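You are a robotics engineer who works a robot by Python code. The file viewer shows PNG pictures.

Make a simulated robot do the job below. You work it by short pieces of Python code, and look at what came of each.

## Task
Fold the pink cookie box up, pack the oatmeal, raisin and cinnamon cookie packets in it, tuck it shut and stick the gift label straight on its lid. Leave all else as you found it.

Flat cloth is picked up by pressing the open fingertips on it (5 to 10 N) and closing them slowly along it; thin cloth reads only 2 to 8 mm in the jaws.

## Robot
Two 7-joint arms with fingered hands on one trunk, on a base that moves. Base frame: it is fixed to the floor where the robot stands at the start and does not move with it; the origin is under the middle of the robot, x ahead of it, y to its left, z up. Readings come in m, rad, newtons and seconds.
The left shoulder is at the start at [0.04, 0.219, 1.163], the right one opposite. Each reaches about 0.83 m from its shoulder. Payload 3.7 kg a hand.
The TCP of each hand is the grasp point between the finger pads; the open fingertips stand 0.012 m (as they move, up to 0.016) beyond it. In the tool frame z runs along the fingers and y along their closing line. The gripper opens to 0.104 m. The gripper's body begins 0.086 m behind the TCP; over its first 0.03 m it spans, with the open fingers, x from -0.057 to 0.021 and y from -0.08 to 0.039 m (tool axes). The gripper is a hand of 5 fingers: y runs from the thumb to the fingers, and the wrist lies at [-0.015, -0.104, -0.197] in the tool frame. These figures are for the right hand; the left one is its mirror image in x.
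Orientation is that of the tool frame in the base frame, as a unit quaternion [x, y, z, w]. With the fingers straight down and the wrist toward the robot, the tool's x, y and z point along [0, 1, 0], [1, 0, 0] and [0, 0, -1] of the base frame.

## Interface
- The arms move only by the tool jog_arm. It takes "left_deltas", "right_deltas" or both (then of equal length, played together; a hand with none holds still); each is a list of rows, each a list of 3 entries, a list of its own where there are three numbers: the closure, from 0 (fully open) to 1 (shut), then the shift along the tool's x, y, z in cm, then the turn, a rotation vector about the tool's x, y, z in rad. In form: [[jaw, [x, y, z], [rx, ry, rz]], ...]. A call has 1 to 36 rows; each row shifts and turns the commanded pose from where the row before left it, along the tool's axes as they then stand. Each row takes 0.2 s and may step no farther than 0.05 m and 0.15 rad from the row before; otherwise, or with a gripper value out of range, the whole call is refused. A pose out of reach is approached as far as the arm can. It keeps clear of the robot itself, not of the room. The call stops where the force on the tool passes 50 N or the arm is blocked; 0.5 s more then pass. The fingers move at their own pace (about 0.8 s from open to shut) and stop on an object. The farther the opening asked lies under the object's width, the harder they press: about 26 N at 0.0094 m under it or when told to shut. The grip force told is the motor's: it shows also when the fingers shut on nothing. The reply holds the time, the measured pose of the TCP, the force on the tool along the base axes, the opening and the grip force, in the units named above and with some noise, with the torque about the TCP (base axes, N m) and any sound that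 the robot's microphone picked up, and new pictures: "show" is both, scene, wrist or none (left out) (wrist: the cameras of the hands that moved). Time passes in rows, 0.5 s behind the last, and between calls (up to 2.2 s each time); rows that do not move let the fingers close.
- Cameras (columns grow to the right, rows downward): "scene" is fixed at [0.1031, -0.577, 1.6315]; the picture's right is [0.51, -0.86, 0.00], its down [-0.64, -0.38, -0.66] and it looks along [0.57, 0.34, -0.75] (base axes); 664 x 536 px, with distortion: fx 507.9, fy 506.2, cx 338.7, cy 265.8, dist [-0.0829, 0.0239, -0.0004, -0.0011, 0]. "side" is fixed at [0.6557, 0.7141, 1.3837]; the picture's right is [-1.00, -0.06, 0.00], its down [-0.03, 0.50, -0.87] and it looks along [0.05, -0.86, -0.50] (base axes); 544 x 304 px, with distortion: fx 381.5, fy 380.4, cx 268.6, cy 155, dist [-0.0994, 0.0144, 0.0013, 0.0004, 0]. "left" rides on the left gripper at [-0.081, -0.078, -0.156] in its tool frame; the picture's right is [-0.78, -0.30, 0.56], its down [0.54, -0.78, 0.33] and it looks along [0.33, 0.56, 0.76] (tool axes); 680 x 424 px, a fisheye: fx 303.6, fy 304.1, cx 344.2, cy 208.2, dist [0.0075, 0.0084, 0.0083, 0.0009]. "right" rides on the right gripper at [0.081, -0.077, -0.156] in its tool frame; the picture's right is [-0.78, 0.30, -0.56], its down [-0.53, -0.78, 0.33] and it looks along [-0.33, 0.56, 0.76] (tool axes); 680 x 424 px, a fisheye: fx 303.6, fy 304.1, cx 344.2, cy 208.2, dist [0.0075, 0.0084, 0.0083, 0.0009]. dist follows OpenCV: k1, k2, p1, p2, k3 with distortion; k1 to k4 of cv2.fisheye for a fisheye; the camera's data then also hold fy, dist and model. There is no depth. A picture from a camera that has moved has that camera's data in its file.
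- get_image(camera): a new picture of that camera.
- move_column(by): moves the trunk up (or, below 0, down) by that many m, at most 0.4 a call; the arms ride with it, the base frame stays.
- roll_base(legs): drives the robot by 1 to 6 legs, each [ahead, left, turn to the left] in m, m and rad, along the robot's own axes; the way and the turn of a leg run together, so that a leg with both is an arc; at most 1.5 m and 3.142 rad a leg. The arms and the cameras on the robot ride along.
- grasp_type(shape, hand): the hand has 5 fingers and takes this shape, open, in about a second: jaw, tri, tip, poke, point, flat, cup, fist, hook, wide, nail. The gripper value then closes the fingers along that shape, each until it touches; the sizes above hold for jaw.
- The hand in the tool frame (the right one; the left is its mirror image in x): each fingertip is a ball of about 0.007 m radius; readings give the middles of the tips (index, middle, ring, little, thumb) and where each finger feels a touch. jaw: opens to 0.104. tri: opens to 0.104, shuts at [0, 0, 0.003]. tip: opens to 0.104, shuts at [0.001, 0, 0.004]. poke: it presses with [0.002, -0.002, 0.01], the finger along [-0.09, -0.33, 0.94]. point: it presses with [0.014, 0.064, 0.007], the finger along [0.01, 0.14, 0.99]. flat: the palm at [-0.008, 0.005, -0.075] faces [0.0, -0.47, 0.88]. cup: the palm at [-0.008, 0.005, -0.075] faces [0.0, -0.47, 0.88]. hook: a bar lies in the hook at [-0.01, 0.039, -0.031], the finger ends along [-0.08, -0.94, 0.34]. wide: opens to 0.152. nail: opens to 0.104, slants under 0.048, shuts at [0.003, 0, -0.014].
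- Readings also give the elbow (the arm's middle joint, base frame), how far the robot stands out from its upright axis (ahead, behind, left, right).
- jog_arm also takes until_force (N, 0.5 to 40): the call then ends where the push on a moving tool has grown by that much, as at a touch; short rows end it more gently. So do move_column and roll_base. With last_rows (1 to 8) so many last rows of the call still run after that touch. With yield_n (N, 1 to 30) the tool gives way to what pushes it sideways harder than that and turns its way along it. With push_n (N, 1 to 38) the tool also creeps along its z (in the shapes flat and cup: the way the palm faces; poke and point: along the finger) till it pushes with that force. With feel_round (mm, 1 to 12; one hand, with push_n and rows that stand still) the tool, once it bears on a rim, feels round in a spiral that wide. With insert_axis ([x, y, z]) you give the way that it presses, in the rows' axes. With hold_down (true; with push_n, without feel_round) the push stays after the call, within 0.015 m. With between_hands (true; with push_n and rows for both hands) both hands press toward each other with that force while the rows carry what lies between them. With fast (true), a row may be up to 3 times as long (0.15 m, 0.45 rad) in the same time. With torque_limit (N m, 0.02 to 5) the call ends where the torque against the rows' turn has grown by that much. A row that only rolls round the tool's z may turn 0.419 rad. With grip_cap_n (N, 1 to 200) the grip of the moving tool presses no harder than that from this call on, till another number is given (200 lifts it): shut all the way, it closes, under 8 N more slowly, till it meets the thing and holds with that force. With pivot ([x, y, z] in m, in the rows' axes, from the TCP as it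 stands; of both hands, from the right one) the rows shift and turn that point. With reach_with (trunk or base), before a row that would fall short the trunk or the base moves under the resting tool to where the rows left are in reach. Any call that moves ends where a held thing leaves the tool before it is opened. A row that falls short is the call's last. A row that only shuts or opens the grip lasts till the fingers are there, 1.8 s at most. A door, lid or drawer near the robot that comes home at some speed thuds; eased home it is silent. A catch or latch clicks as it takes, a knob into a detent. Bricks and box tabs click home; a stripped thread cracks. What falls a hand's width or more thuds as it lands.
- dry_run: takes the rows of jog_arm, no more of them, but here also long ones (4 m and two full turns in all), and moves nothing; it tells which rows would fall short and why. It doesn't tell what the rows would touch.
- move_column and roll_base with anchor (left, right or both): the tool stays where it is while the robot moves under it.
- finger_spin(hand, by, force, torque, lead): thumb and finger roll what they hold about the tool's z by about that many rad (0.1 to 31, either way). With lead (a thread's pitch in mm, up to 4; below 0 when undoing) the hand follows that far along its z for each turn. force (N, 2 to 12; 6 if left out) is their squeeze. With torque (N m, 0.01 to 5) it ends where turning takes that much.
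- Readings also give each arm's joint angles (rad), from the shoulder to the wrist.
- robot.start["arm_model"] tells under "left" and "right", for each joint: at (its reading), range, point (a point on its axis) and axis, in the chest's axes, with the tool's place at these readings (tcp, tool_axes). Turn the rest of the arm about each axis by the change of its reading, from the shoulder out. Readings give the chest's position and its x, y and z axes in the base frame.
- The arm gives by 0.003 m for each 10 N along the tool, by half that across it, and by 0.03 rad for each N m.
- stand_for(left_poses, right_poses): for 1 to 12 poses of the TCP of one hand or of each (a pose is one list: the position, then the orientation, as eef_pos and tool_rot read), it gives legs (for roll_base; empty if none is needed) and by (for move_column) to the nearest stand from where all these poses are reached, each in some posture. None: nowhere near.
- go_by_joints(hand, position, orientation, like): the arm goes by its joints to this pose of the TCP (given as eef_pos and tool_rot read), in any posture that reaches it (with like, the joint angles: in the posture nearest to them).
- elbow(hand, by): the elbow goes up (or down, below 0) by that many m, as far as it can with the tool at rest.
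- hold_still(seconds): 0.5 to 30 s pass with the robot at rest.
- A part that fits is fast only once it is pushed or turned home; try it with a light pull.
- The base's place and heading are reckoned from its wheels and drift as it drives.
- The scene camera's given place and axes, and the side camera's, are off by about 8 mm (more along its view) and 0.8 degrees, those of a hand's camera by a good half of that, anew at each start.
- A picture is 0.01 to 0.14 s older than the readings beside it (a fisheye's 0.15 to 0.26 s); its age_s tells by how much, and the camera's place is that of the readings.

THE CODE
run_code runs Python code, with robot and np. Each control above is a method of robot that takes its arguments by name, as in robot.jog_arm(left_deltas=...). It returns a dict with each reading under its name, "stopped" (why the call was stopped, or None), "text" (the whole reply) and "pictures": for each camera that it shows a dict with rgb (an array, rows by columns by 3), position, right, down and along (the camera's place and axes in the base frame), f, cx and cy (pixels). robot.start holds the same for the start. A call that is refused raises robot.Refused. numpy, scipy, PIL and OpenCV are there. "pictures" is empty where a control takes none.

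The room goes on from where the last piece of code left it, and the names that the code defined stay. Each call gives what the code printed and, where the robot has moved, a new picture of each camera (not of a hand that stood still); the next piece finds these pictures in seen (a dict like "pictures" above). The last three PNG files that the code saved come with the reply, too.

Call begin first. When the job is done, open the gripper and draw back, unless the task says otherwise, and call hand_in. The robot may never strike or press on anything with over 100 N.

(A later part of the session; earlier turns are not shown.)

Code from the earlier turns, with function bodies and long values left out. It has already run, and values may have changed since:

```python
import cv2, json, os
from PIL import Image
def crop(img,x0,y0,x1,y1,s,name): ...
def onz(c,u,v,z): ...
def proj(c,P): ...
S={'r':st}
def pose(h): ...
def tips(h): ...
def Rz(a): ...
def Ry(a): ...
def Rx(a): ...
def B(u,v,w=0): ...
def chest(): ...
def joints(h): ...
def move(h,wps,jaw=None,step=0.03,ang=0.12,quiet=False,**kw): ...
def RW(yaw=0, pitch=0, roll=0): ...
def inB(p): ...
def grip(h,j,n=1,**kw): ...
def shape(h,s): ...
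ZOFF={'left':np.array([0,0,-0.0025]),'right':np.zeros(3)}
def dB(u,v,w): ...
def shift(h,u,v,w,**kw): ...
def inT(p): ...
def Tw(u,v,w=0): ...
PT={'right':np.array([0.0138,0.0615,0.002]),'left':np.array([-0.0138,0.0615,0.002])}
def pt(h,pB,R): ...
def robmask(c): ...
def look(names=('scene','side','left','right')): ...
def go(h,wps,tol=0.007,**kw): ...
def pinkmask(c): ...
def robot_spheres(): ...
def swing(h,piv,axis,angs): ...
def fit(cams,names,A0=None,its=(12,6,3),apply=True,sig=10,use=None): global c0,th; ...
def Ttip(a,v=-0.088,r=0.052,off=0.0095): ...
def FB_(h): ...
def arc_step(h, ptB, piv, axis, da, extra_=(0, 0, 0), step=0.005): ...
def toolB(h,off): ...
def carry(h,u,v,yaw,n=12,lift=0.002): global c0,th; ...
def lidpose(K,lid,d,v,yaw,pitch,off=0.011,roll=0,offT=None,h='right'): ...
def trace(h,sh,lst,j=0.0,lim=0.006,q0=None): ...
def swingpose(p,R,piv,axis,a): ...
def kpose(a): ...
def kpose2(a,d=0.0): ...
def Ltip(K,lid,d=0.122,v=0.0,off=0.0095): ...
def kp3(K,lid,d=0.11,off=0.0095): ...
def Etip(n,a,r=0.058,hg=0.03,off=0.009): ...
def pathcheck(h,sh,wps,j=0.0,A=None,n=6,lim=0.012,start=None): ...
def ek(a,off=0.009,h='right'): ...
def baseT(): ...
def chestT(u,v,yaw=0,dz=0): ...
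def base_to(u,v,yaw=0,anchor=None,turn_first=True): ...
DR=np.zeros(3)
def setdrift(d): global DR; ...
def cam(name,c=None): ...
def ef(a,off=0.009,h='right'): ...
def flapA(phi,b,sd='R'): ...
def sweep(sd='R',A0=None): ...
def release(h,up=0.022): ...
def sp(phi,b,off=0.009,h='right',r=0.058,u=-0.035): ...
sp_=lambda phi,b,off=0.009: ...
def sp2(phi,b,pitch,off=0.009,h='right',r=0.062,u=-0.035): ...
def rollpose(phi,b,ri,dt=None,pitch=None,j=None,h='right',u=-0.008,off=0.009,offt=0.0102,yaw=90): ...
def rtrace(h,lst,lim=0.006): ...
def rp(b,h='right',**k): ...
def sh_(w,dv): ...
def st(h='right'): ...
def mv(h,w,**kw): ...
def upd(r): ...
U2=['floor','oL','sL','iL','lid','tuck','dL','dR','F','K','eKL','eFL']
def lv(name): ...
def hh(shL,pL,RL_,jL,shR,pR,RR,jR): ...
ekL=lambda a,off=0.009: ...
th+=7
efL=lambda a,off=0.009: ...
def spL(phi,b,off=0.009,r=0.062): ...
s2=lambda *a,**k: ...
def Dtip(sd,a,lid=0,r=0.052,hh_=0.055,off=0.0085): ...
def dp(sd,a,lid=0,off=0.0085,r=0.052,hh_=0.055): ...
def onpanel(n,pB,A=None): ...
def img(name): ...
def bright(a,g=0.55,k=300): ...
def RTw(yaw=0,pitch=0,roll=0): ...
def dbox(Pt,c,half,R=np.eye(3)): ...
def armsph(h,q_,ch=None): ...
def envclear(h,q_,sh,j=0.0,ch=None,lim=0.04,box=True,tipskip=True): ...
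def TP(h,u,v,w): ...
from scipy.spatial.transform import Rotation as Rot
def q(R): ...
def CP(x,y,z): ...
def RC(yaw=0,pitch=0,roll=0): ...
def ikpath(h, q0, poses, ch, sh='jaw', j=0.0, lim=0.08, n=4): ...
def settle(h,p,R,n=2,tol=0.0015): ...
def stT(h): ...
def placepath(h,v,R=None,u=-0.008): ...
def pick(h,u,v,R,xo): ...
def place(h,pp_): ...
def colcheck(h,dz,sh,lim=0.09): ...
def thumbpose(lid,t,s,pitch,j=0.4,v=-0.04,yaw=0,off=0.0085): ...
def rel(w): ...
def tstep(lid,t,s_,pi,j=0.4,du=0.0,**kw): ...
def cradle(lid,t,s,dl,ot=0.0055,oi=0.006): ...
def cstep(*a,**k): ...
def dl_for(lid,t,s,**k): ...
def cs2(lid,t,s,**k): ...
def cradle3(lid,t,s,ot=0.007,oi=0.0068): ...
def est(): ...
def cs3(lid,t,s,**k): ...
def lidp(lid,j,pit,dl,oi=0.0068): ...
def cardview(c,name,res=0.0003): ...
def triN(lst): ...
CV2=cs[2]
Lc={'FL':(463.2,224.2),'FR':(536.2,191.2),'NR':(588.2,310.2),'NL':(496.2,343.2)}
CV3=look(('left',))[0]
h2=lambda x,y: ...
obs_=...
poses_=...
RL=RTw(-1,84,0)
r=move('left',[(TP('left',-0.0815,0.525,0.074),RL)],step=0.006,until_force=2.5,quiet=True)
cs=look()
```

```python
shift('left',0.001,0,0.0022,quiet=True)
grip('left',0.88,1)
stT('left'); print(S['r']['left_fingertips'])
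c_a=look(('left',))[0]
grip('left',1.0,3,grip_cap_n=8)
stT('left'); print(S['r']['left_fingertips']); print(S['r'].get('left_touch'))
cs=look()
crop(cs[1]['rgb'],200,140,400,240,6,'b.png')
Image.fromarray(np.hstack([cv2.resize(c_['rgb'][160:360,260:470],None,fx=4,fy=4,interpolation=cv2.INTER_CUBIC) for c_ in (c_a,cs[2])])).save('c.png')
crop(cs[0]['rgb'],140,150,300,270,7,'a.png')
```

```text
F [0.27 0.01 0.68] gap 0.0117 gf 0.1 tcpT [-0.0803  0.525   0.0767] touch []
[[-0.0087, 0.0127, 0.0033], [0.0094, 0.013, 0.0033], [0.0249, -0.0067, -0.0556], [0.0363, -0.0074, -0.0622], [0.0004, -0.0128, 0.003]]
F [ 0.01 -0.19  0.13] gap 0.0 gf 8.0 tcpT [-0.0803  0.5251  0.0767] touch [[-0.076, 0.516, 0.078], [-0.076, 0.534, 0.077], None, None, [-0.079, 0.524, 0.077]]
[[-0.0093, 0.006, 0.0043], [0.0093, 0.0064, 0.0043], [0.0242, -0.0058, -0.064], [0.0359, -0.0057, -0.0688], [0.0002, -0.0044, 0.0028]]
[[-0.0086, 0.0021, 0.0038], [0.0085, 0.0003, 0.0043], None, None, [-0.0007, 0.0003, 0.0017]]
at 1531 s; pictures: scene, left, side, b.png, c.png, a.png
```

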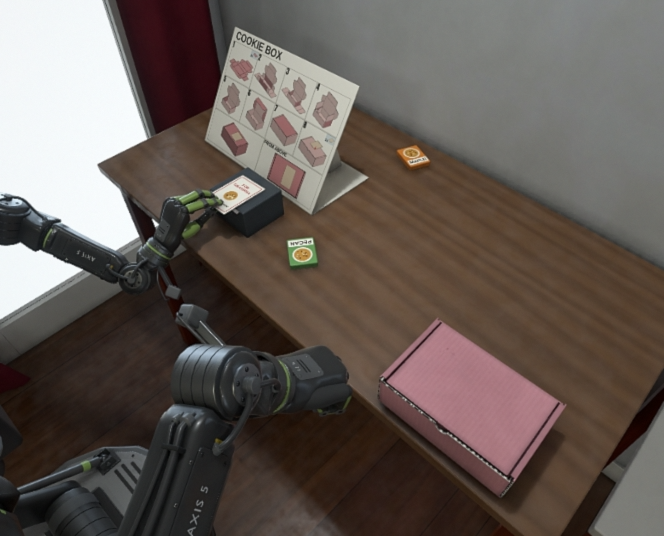

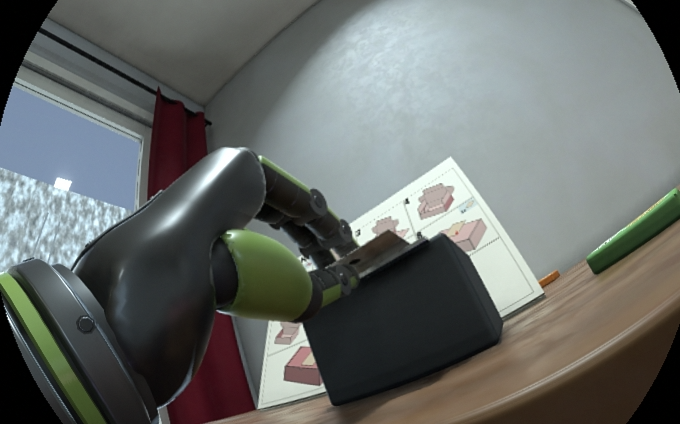

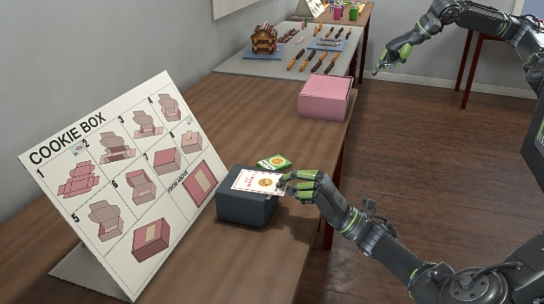

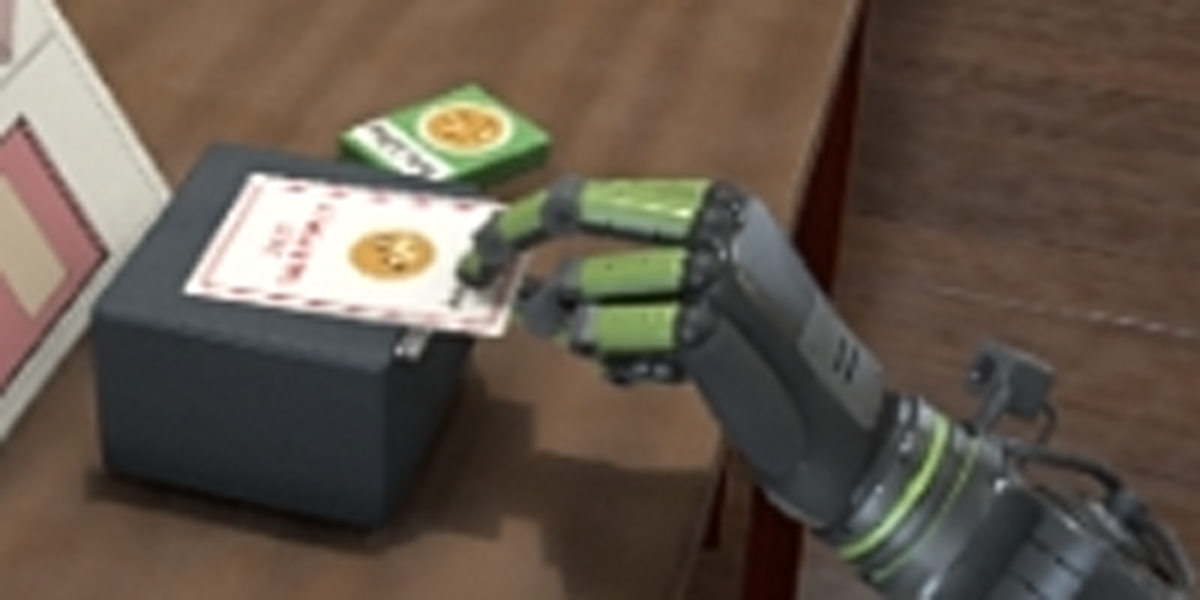

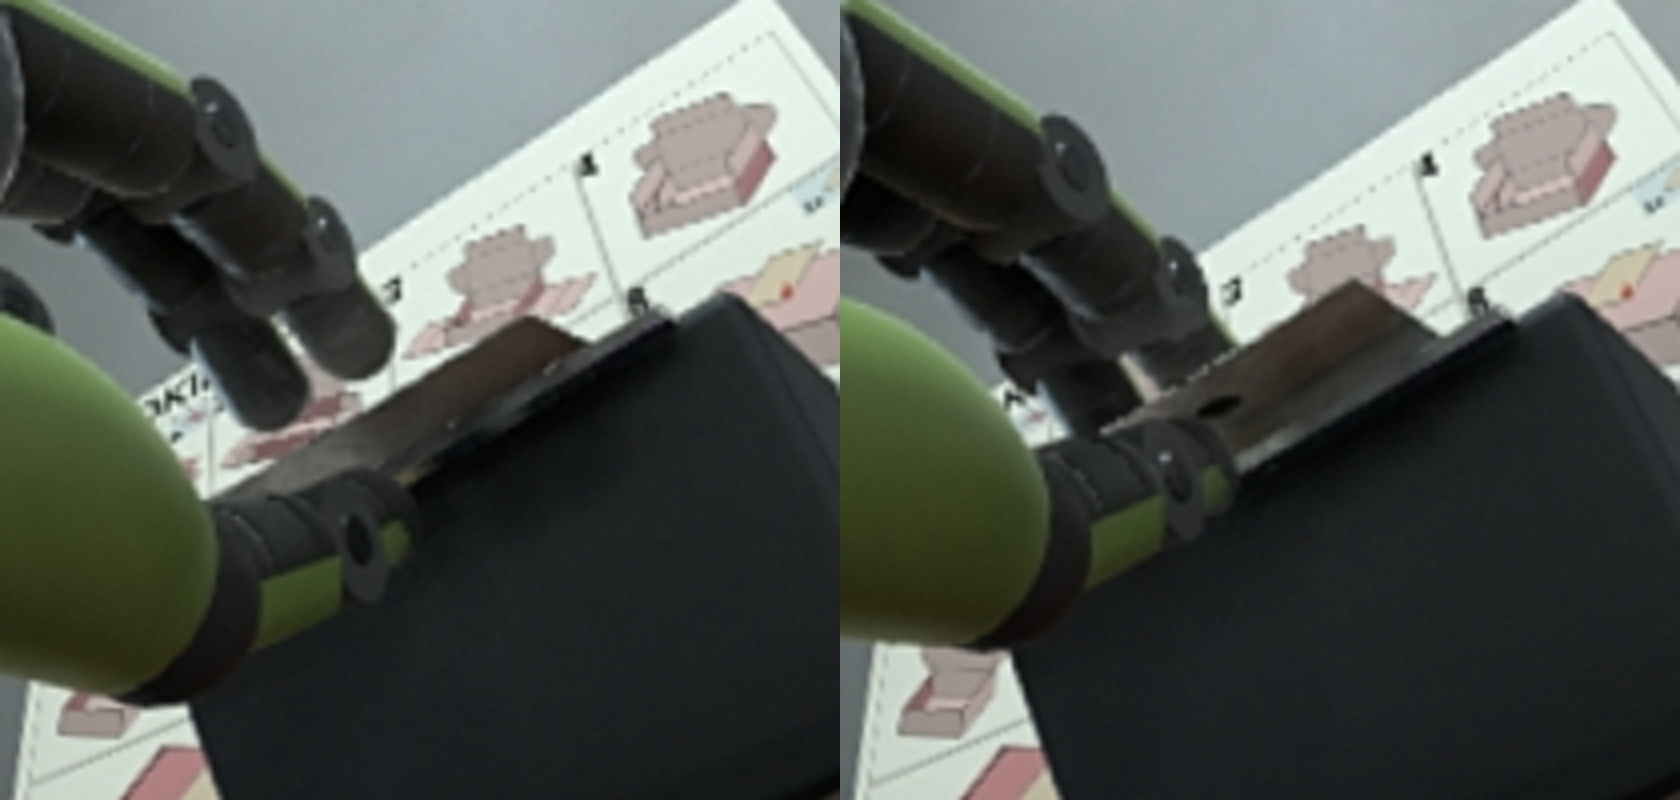

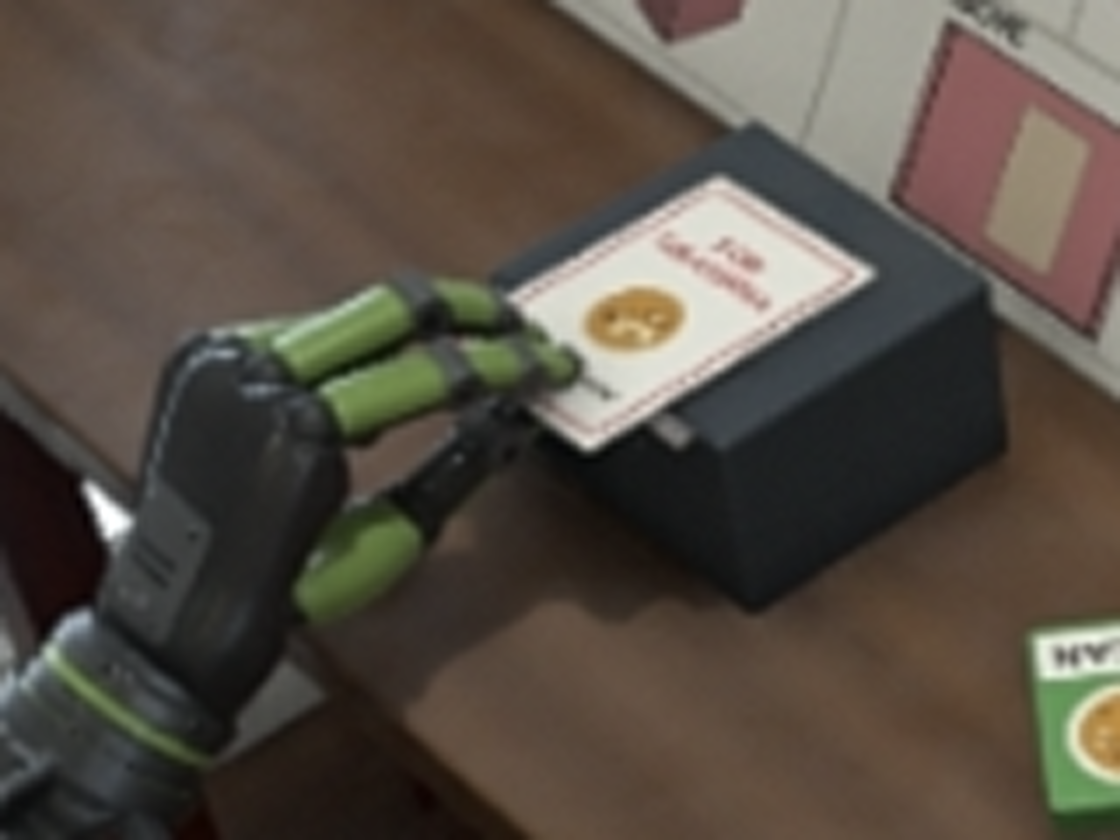

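```python
r=shift('left',-0.002,0,0.02,step=0.003,until_force=4,quiet=True); print(r['stopped'])
stT('left'); print(S['r']['left_fingertips'])
cs=look()
crop(cs[1]['rgb'],200,130,400,230,6,'b.png')
crop(cs[2]['rgb'],260,160,470,360,5,'c.png')
crop(cs[0]['rgb'],140,140,300,260,7,'a.png')
```

```text
None
F [-0.24  0.37  0.19] gap 0.0 gf 7.9 tcpT [-0.0822  0.5246  0.0972] touch [[-0.078, 0.516, 0.097], [-0.078, 0.534, 0.097], None, None, [-0.079, 0.525, 0.096]]
[[-0.0093, 0.006, 0.0043], [0.0093, 0.0064, 0.0043], [0.025, -0.0041, -0.0663], [0.0365, -0.0051, -0.0702], [0.0002, -0.0044, 0.0028]]
at 1534 s; pictures: scene, left, side, b.png, c.png, a.png
```

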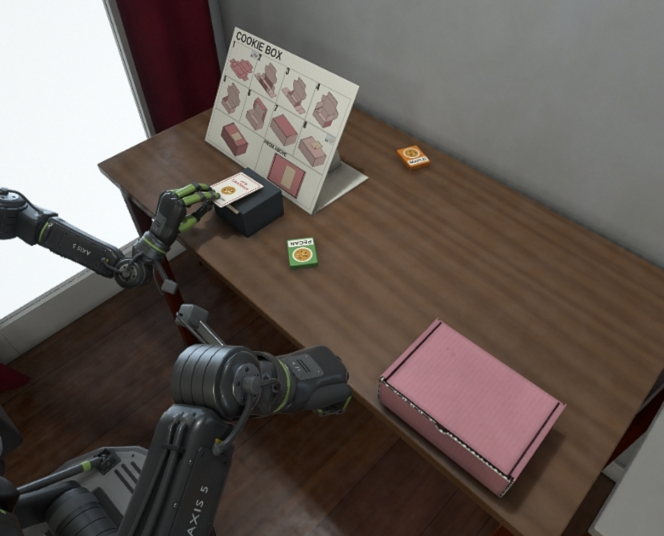

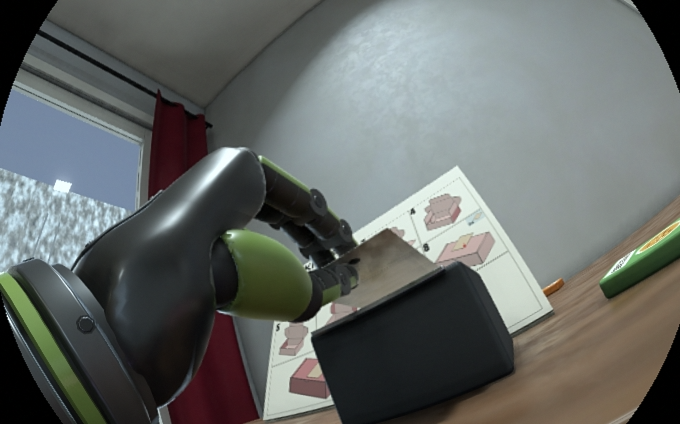

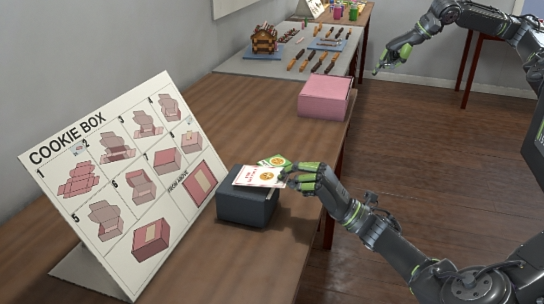

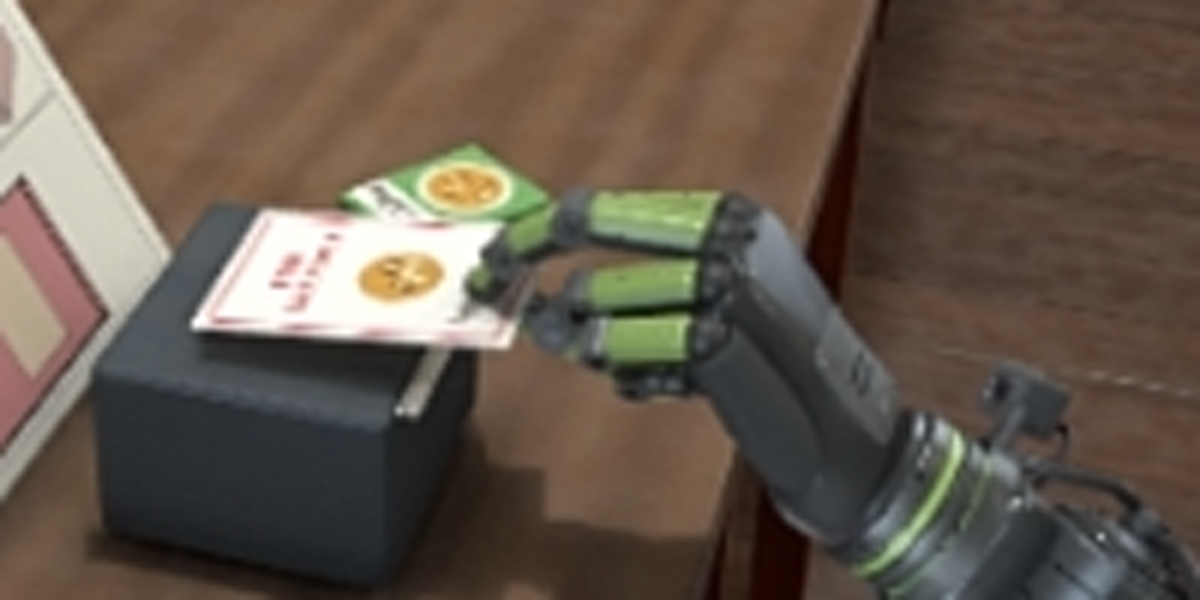

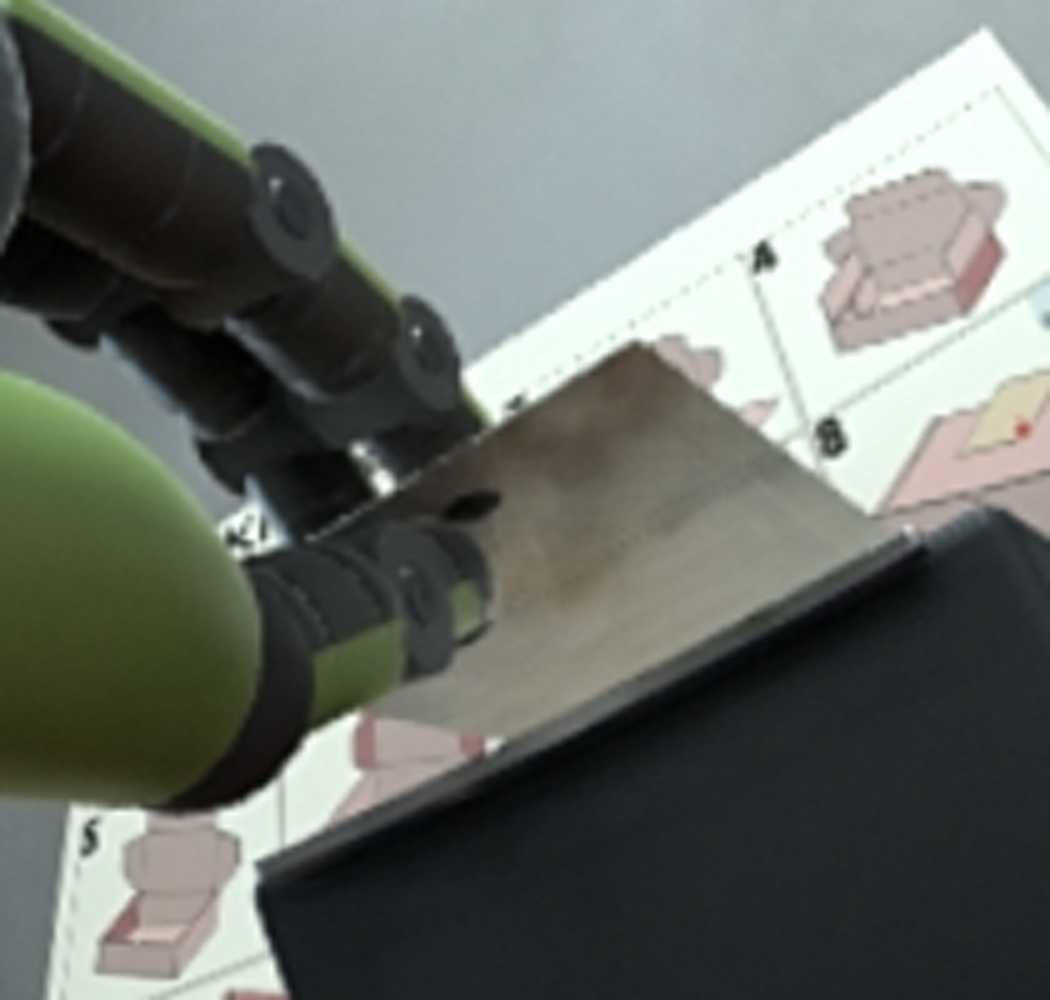

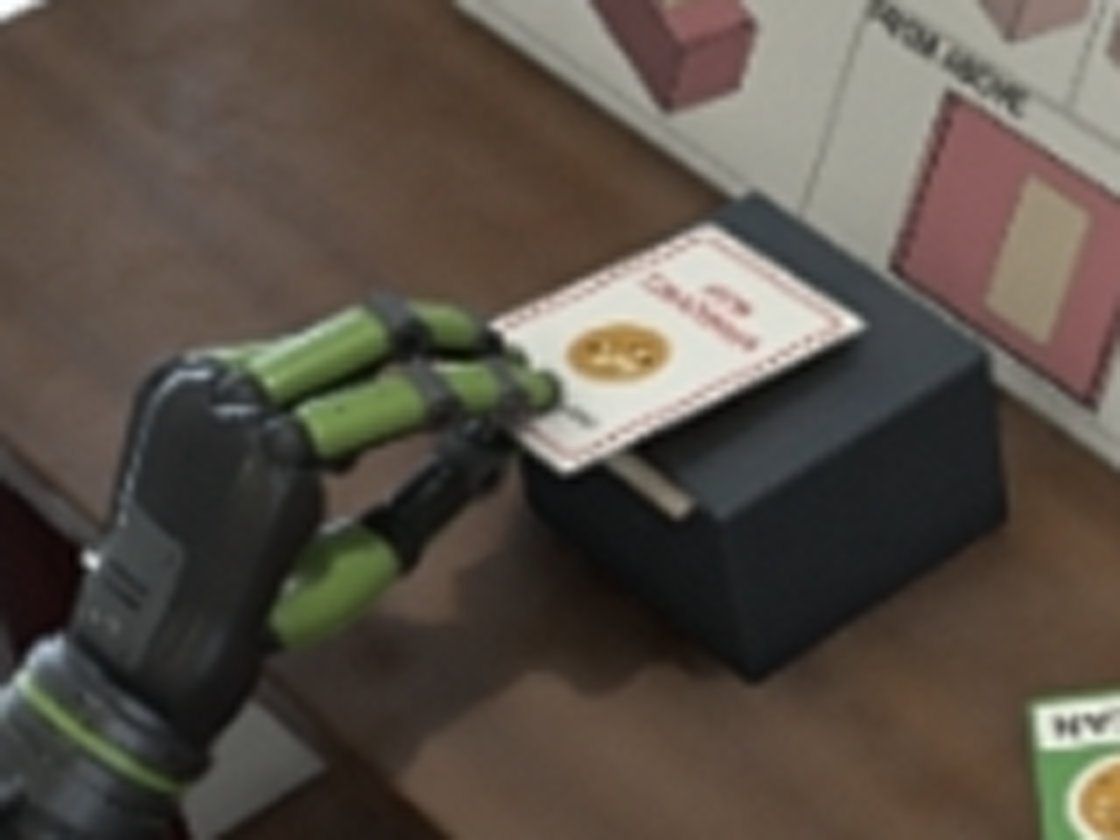

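```python
r=move('left',[(TP('left',-0.09,0.525,0.13),RL),(TP('left',-0.11,0.525,0.18),RL)],step=0.008,quiet=True); print(r['stopped'])
upd(robot.hold_still(seconds=1.0))
stT('left'); print(S['r']['left_fingertips'])
cs=look(); LP0=pose('left'); LC0=cs
crop(cs[1]['rgb'],220,100,380,200,7,'b.png')
crop(cs[2]['rgb'],300,200,480,350,6,'c.png')
crop(cs[0]['rgb'],140,120,280,220,8,'a.png')
```

```text
None
F [ 0.02 -0.05 -0.31] gap 0.0 gf 8.3 tcpT [-0.1093  0.5252  0.177 ] touch [[-0.106, 0.517, 0.178], [-0.107, 0.534, 0.177], None, None, [-0.106, 0.526, 0.177]]
[[-0.0083, 0.0061, 0.0039], [0.0093, 0.0064, 0.0043], [0.025, -0.0041, -0.0663], [0.0365, -0.0051, -0.0702], [0.0, -0.0056, 0.0035]]
at 1539 s; pictures: scene, left, side, b.png, c.png, a.png
```

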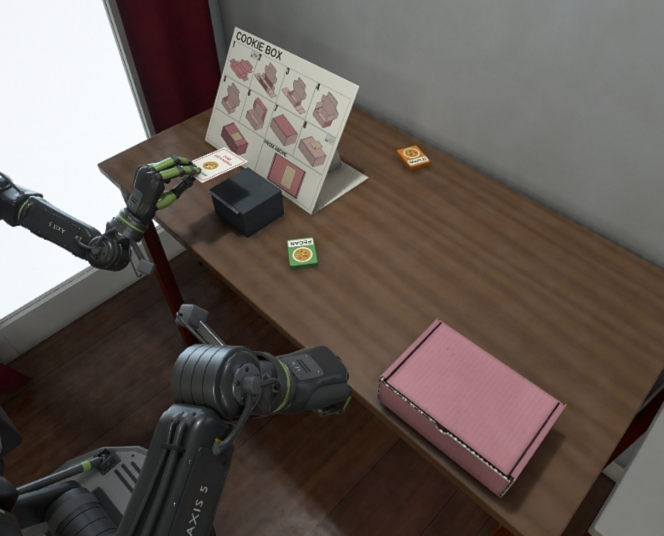

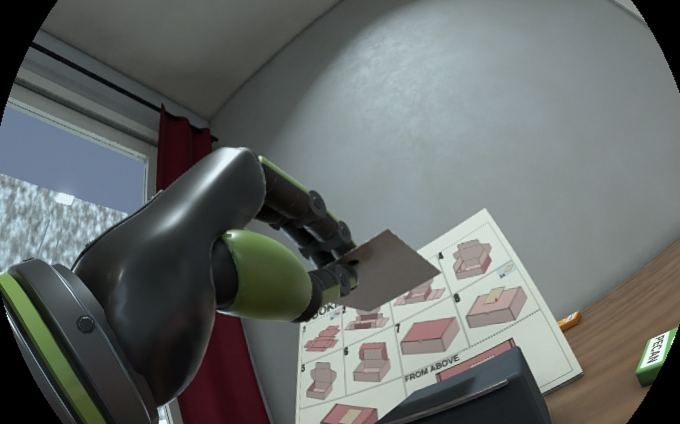

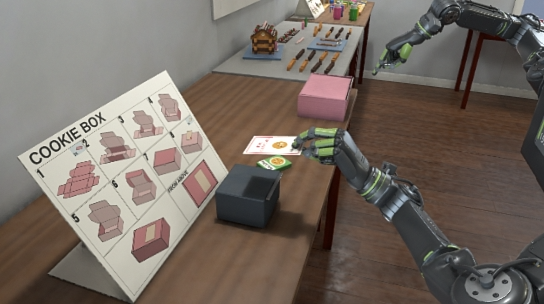

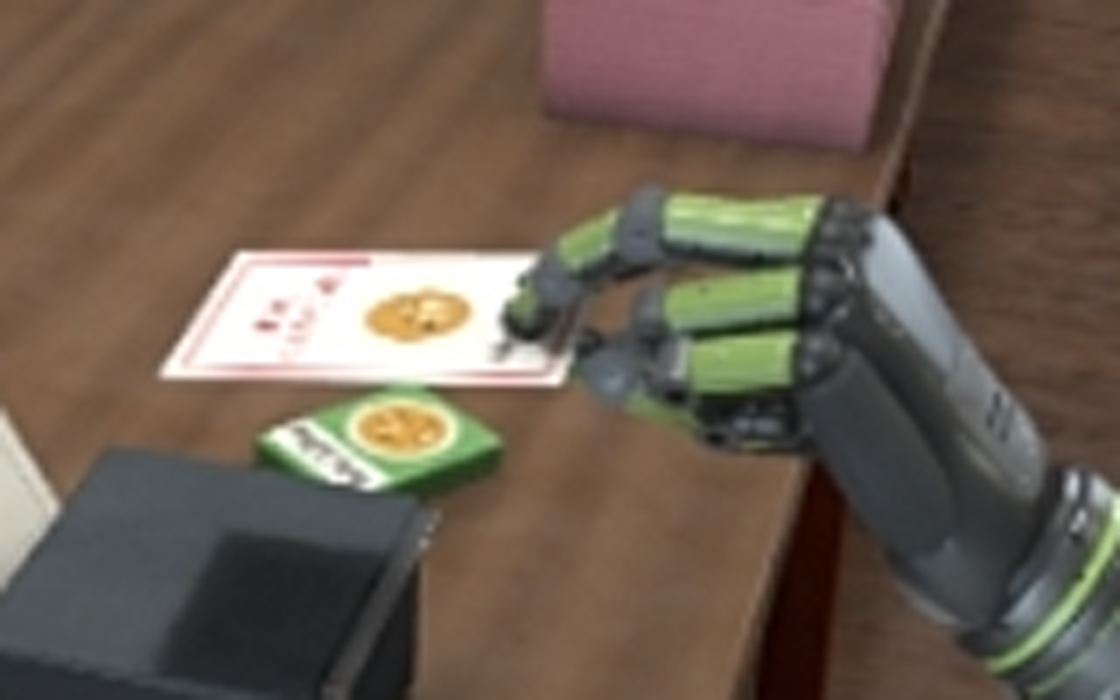

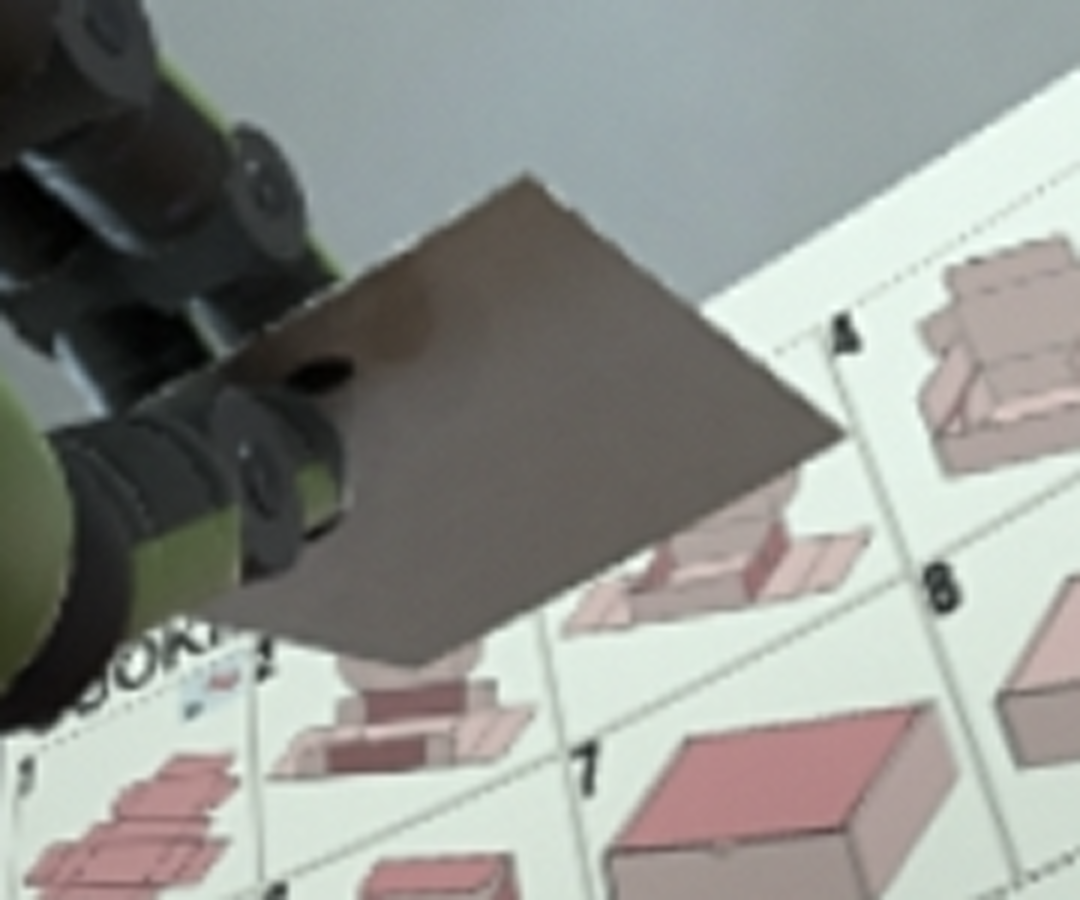

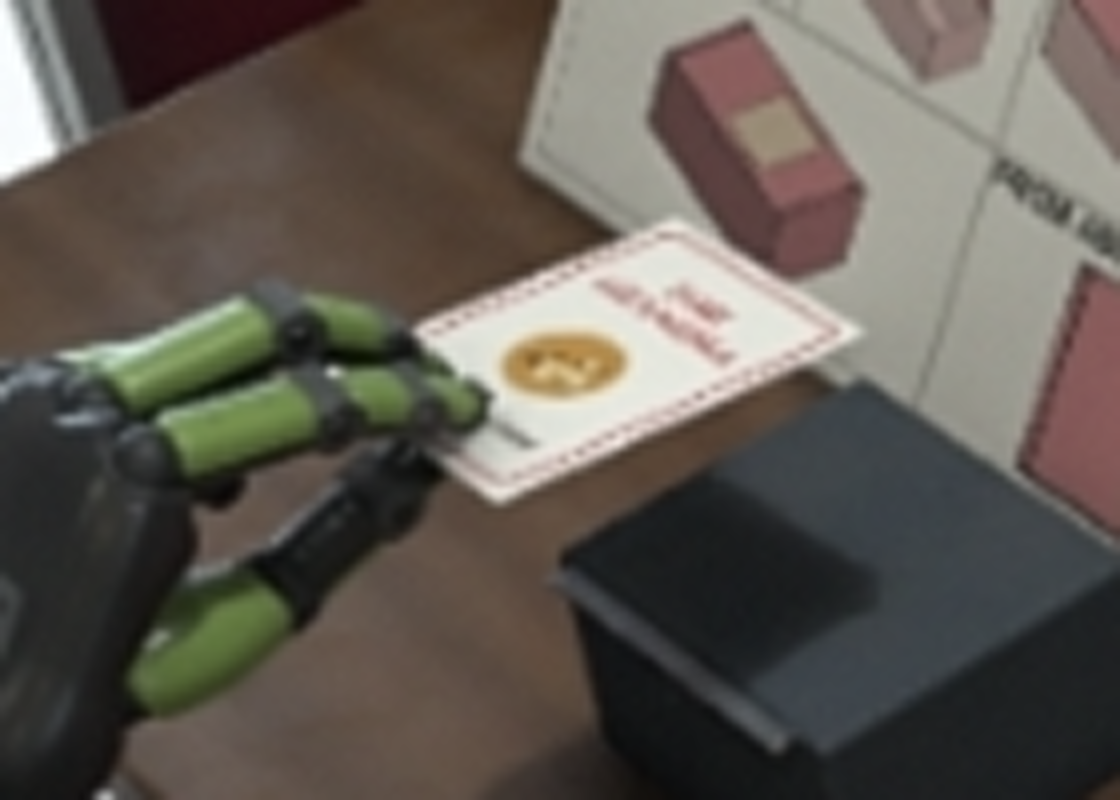

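```python
from scipy.optimize import least_squares
LL,LW=0.115,0.0765
LCN={'FL':(LL/2,LW/2),'FR':(LL/2,-LW/2),'NR':(-LL/2,-LW/2),'NL':(-LL/2,LW/2)}
def cpx(x,y,x0,y0,s): return ((x+0.5)/s-0.5+x0,(y+0.5)/s-0.5+y0)
def labT(x):
    # label frame in left tool frame: label x (long, away) ~ tool z ; label y (left) ~ tool x ; label z (up) ~ tool y
    R0=np.array([[0,1,0],[0,0,1],[1,0,0.]]); Rl=R0@Rot.from_euler('ZYX',x[3:6],degrees=True).as_matrix()
    return np.array(x[:3]),Rl
def labfit(c,pR,obs,x0=(0,-0.002,0.049,0,2,0)):
    p,R=pR
    def f(x):
        t,Rl=labT(x); res=[]
        for k,uv in obs.items():
            Xw=p-DR+R@(t+Rl@np.array([*LCN[k],0])); res+=list(proj(c,Xw)[0]-uv)
        res.append((Rl[:,2]@(np.array([0,0.0005,0.0035])-t))/0.0005); res.append(x[5]/1.0)
        return res
    s_=least_squares(f,x0,x_scale=[.001]*3+[1]*3); return s_.x,np.round(s_.fun,2)
ob={'NR':cpx(528,172,300,200,6),'FR':cpx(847,434,300,200,6),'FL':cpx(416,666,300,200,6)}
XL,e_=labfit(cs[2],LP0,ob); print(XL.round(4),e_)
t,Rl=labT(XL); p,R=LP0
for k in LCN: print(k,inT(p-DR+R@(t+Rl@np.array([*LCN[k],0]))).round(4))
for k,a_,b_ in (('FL',(671,215),(159,377)),('FR',(868,329),(239,251))):
    X_,e_=triN([(cs[0],*cpx(*a_,140,120,8)),(cs[1],*cpx(*b_,220,100,7))]); print(k,inT(X_).round(4),e_)
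print('Rt err',Rot.from_matrix(RL.T@R).as_rotvec(degrees=True).round(2))
print(PT)
```

```text
[ 0.0019  0.0002  0.0425  2.1484  0.6484 -0.5241] [ 0.03  0.35  1.09 -0.37 -0.98  0.29 -0.33 -0.52]
FL [-0.0109  0.5664  0.1638]
FR [-0.0089  0.4899  0.1638]
NR [-0.1231  0.4869  0.1769]
NL [-0.1251  0.5634  0.1769]
FL [-0.0181  0.5875  0.165 ] [[-0.1, 0.1], [-0.1, -0.1]]
FR [-0.0146  0.5102  0.1657] [[-0.2, 0.2], [-0.2, -0.2]]
Rt err [-0.07  0.34  0.26]
{'right': array([0.0138, 0.0615, 0.002 ]), 'left': array([-0.0138,  0.0615,  0.002 ])}
at 1539 s; pictures: none, as the robot has not moved
```

```python
print('scene cam T',inT(cs[0]['position']).round(3),'side',inT(cs[1]['position']).round(3))
def labpose(far,slope,yaw=0,roll=0):
    # TCP pose that puts the label's far-edge middle at box-frame point far, sloping down by slope deg
    t,Rl=labT(XL); Rw=Rz(th+yaw)@Ry(slope)@Rx(roll); R=Rw@Rl.T
    return B(*far)+DR-R@(t+Rl@np.array([LL/2,0,0])),R
pL,RLp=labpose((0.0595,-0.019,0.079),20); print(inB(pL-DR).round(4),th,(RLp[:,2]@Rz(th)).round(3))
qL0=joints('left'); qR0=joints('right'); cp0,cR0=chest()
for bs in [(-0.68,-0.2,0),(-0.68,-0.22,10),(-0.66,-0.25,15),(-0.7,-0.15,0),(-0.63,-0.29,25)]:
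    ch=chestT(*bs); print(bs)
    up=labpose((0.0595,-0.019,0.14),12)
    for r_ in ikpath('left',qL0,[up,(pL,RLp),(pL+dB(-0.05,0,0.005),RLp)],ch,'tri',1.0,0.03): print('  L',r_)
    for yaw,pit,rol in ((50,-8,0),(70,5,10)):
        R_=RW(yaw,pit,rol)
        for r_ in ikpath('right',qR0,[pt('right',(0.05,-0.1,0.18),R_),pt('right',(0.05,-0.019,0.09),R_)],ch,'point',0.0,0.03)[1:]: print('  R',yaw,r_)
```

```text
scene cam T [-0.482 -0.203  0.789] side [-0.256  1.186  0.543]
[-0.0347 -0.0193  0.1125] -12.129198852952777 [ 0.943 -0.038 -0.331]
(-0.68, -0.2, 0)
  L (0.0002, array([ 1.08,  0.61, -1.59,  1.92, -0.96, -1.41,  1.8 ]), {})
  L (0.0002, array([ 1.04,  0.61, -1.59,  1.89, -0.87, -1.39,  1.8 ]), {'F': ('t1', 12), 'lid': ('t1', 15), 'tuck': ('t1', 16)})
  L (0.0003, array([ 1.  ,  0.64, -1.62,  2.07, -0.91, -1.5 ,  1.72]), {'F': ('t1', 15), 'lid': ('t1', 18), 'tuck': ('t1', 19)})
  R 50 (0.0002, array([ 1.44, -0.1 , -0.88,  0.62,  1.06, -1.36, -0.32]), {'lid': ('i2', 5), 'K': ('i2', 28)})
  R 70 (0.0178, array([ 1.51, -0.15, -0.71,  0.13,  1.41, -1.3 , -1.03]), {'lid': ('i2', 6)})
(-0.68, -0.22, 10)
  L (0.0, array([ 1.12,  0.46, -1.61,  1.79, -0.96, -1.28,  1.87]), {})
  L (0.0002, array([ 1.09,  0.46, -1.62,  1.77, -0.87, -1.25,  1.86]), {'F': ('t1', 12), 'lid': ('t1', 15), 'tuck': ('t1', 16)})
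  L (0.0002, array([ 1.05,  0.52, -1.64,  1.96, -0.89, -1.36,  1.77]), {'F': ('t1', 15), 'lid': ('t1', 18), 'tuck': ('t1', 19)})
  R 50 (0.0001, array([ 1.34,  0.15, -0.84,  0.94,  1.01, -1.45, -0.14]), {'lid': ('i2', 5), 'K': ('i2', 27)})
  R 70 (0.0002, array([ 1.39,  0.1 , -0.69,  0.45,  1.37, -1.38, -0.84]), {'lid': ('i2', 5), 'K': ('i2', 28), 'dR': ('r1', 30)})
(-0.66, -0.25, 15)
  L (0.0, array([ 1.13,  0.47, -1.63,  1.82, -0.99, -1.23,  1.91]), {})
  L (0.0002, array([ 1.1 ,  0.47, -1.64,  1.8 , -0.89, -1.2 ,  1.89]), {'F': ('t1', 12), 'lid': ('t1', 15), 'tuck': ('t1', 16)})
  L (0.0002, array([ 1.06,  0.54, -1.66,  1.99, -0.91, -1.3 ,  1.81]), {'F': ('t1', 15), 'lid': ('t1', 18), 'tuck': ('t1', 19)})
  R 50 (0.0, array([ 1.28,  0.25, -0.84,  1.13,  0.98, -1.5 ,  0.01]), {'lid': ('i2', 5), 'K': ('i2', 27)})
  R 70 (0.0001, array([ 1.25,  0.26, -0.69,  0.85,  1.34, -1.38, -0.59]), {'lid': ('i2', 5), 'K': ('i2', 28), 'dR': ('r1', 30)})
(-0.7, -0.15, 0)
  L (0.0, array([ 1.1 ,  0.44, -1.57,  1.77, -0.94, -1.41,  1.77]), {})
  L (0.0002, array([ 1.05,  0.44, -1.57,  1.75, -0.84, -1.39,  1.77]), {'F': ('t1', 12), 'lid': ('t1', 15), 'tuck': ('t1', 16)})
  L (0.0003, array([ 1.02,  0.47, -1.6 ,  1.93, -0.87, -1.5 ,  1.68]), {'F': ('t1', 15), 'lid': ('t1', 18), 'tuck': ('t1', 19)})
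  R 50 (0.0002, array([ 1.46, -0.04, -0.84,  0.53,  1.09, -1.36, -0.45]), {'lid': ('i2', 5), 'K': ('i2', 28)})
  R 70 (0.0266, array([ 1.51, -0.07, -0.69,  0.13,  1.41, -1.32, -1.1 ]), {'lid': ('i2', 6)})
(-0.63, -0.29, 25)
  L (0.0, array([ 1.15,  0.42, -1.66,  1.8 , -1.03, -1.13,  1.99]), {})
  L (0.0002, array([ 1.13,  0.42, -1.68,  1.78, -0.93, -1.09,  1.97]), {'F': ('t1', 12), 'lid': ('t1', 15), 'tuck': ('t1', 16)})
  L (0.0002, array([ 1.1 ,  0.51, -1.7 ,  1.98, -0.94, -1.18,  1.89]), {'F': ('t1', 15), 'lid': ('t1', 18), 'tuck': ('t1', 19)})
  R 50 (0.0, array([ 1.19,  0.43, -0.79,  1.42,  0.95, -1.59,  0.22]), {'lid': ('i2', 5), 'K': ('i2', 27)})
  R 70 (0.0, array([ 1.09,  0.5 , -0.65,  1.25,  1.32, -1.37, -0.31]), {'lid': ('i2', 5), 'K': ('i2', 28), 'dR': ('r1', 30)})
at 1539 s; pictures: none, as the robot has not moved
```

```python
print('house',[inT(onz(cs[1],265,54,Tw(0,0,w_)[2])).round(2) for w_ in (0,-0.1)], 'near corner',[inT(onz(cs[1],350,85,Tw(0,0,w_)[2])).round(2) for w_ in (0,-0.1)])
go('right',[(CP(0.39,-0.34,-0.07),RC(0,0,0))])
base_to(-0.78,0.419,2.2)
base_to(-0.78,-0.25,2.2)
stT('left')
cs=look()
crop(cs[2]['rgb'],300,200,480,350,6,'c.png')
```

```text
house [array([ 0.33, -0.65,  0.  ]), array([ 0.44, -0.99, -0.1 ])] near corner [array([-0.14, -0.33,  0.  ]), array([-0.12, -0.61, -0.1 ])]
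   > left_touch: [[-0.0072, 0.0009, 0.0043], [0.009, -0.0002, 0.003], -, -, [0.0004, 0.0001, 0.0027]]
base [-0.777  0.42   2.248] None
   > left_touch: [[-0.0084, 0.0007, 0.0039], [0.0091, -0.0001, 0.0022], -, -, [-0.0001, 0.0006, 0.003]]
base [-0.786 -0.236  1.503] None
F [0.01 0.33 0.19] gap 0.0 gf 8.1 tcpT [-0.206  -0.1433  0.1778] touch [[-0.202, -0.152, 0.178], [-0.203, -0.135, 0.178], None, None, [-0.204, -0.144, 0.178]]
at 1547 s; pictures: scene, right, left, side, c.png
```

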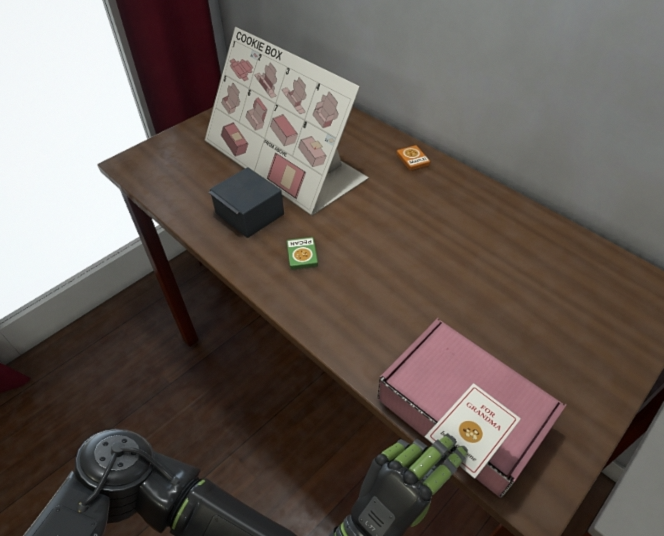

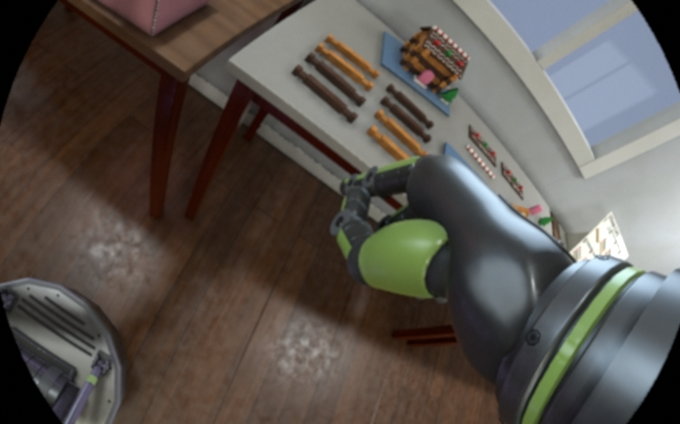

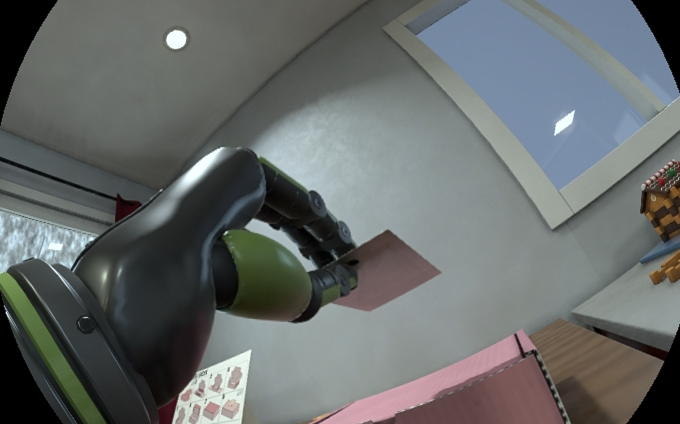

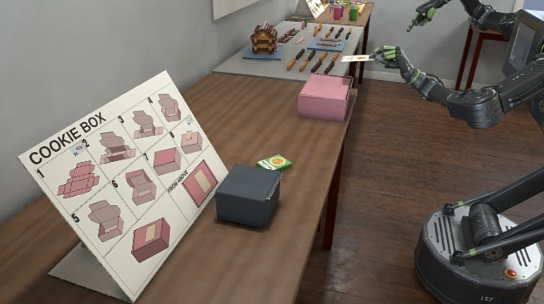

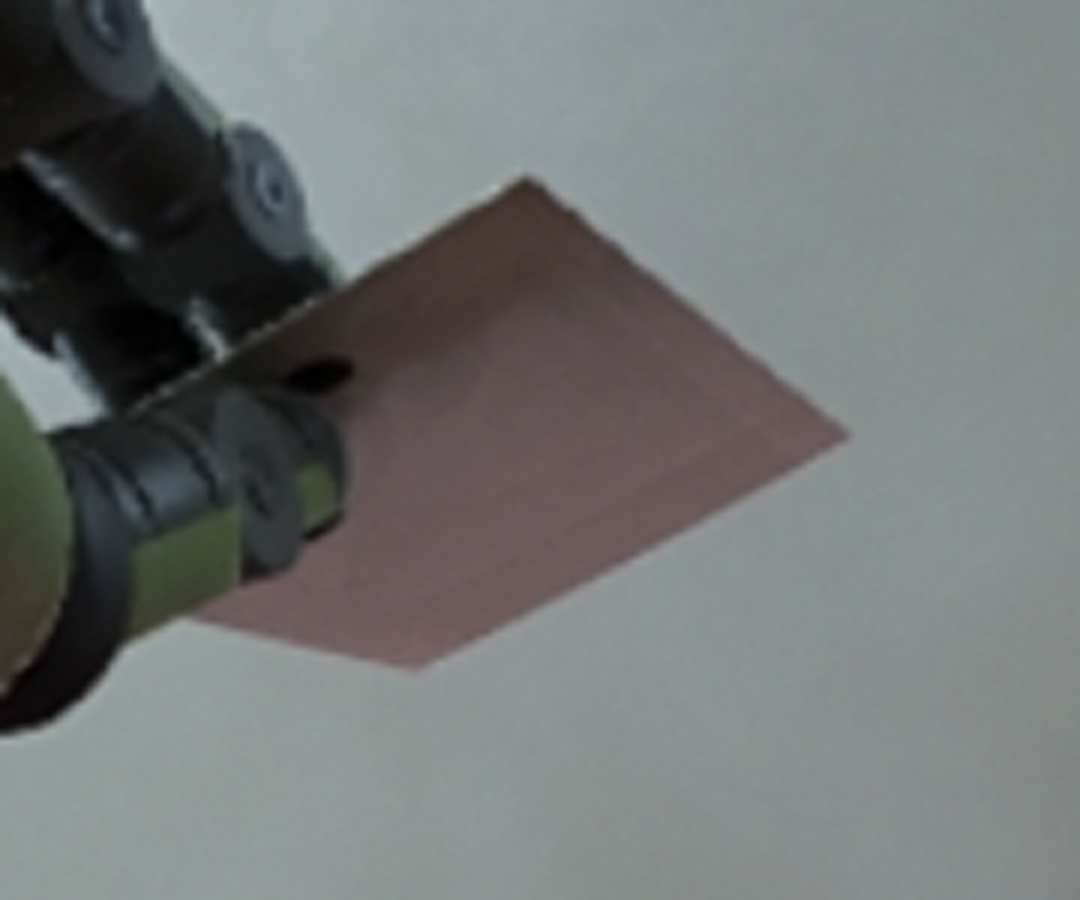

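```python
base_to(-0.66,-0.25,15)
stT('left')
go('left',[labpose((0.0595,-0.019,0.15),10)],step=0.012,ang=0.04)
R_=RW(55,-8,0)
for r_ in ikpath('right',joints('right'),[pt('right',(-0.02,-0.25,0.22),R_),pt('right',(0.06,-0.14,0.17),R_)],chest(),'point',0.0,0.05): print(r_)
print(hh('tri',*pose('left'),1.0,'point',*pt('right',(0.06,-0.14,0.17),R_),0.0))
print(U2)
```

```text
> left_touch: [[-0.0087, -0.0005, 0.0032], [0.0088, 0.0015, 0.0033], -, -, [0.0008, 0.0005, 0.0027]]
base [-0.661 -0.257 14.567] None
F [0.03 0.12 0.11] gap 0.0 gf 8.1 tcpT [-0.1242 -0.0299  0.178 ] touch [[-0.12, -0.038, 0.178], [-0.123, -0.021, 0.179], None, None, [-0.121, -0.029, 0.177]]
(0.0001, array([ 1.34,  0.77, -0.59,  1.53,  1.38, -1.86, -0.13]), {})
(0.0001, array([ 1.41,  0.45, -0.76,  1.13,  1.18, -1.65, -0.23]), {})
(133, 'i2', 'i2')
['floor', 'oL', 'sL', 'iL', 'lid', 'tuck', 'dL', 'dR', 'F', 'K', 'eKL', 'eFL']
at 1553 s; pictures: scene, right, left, side
```

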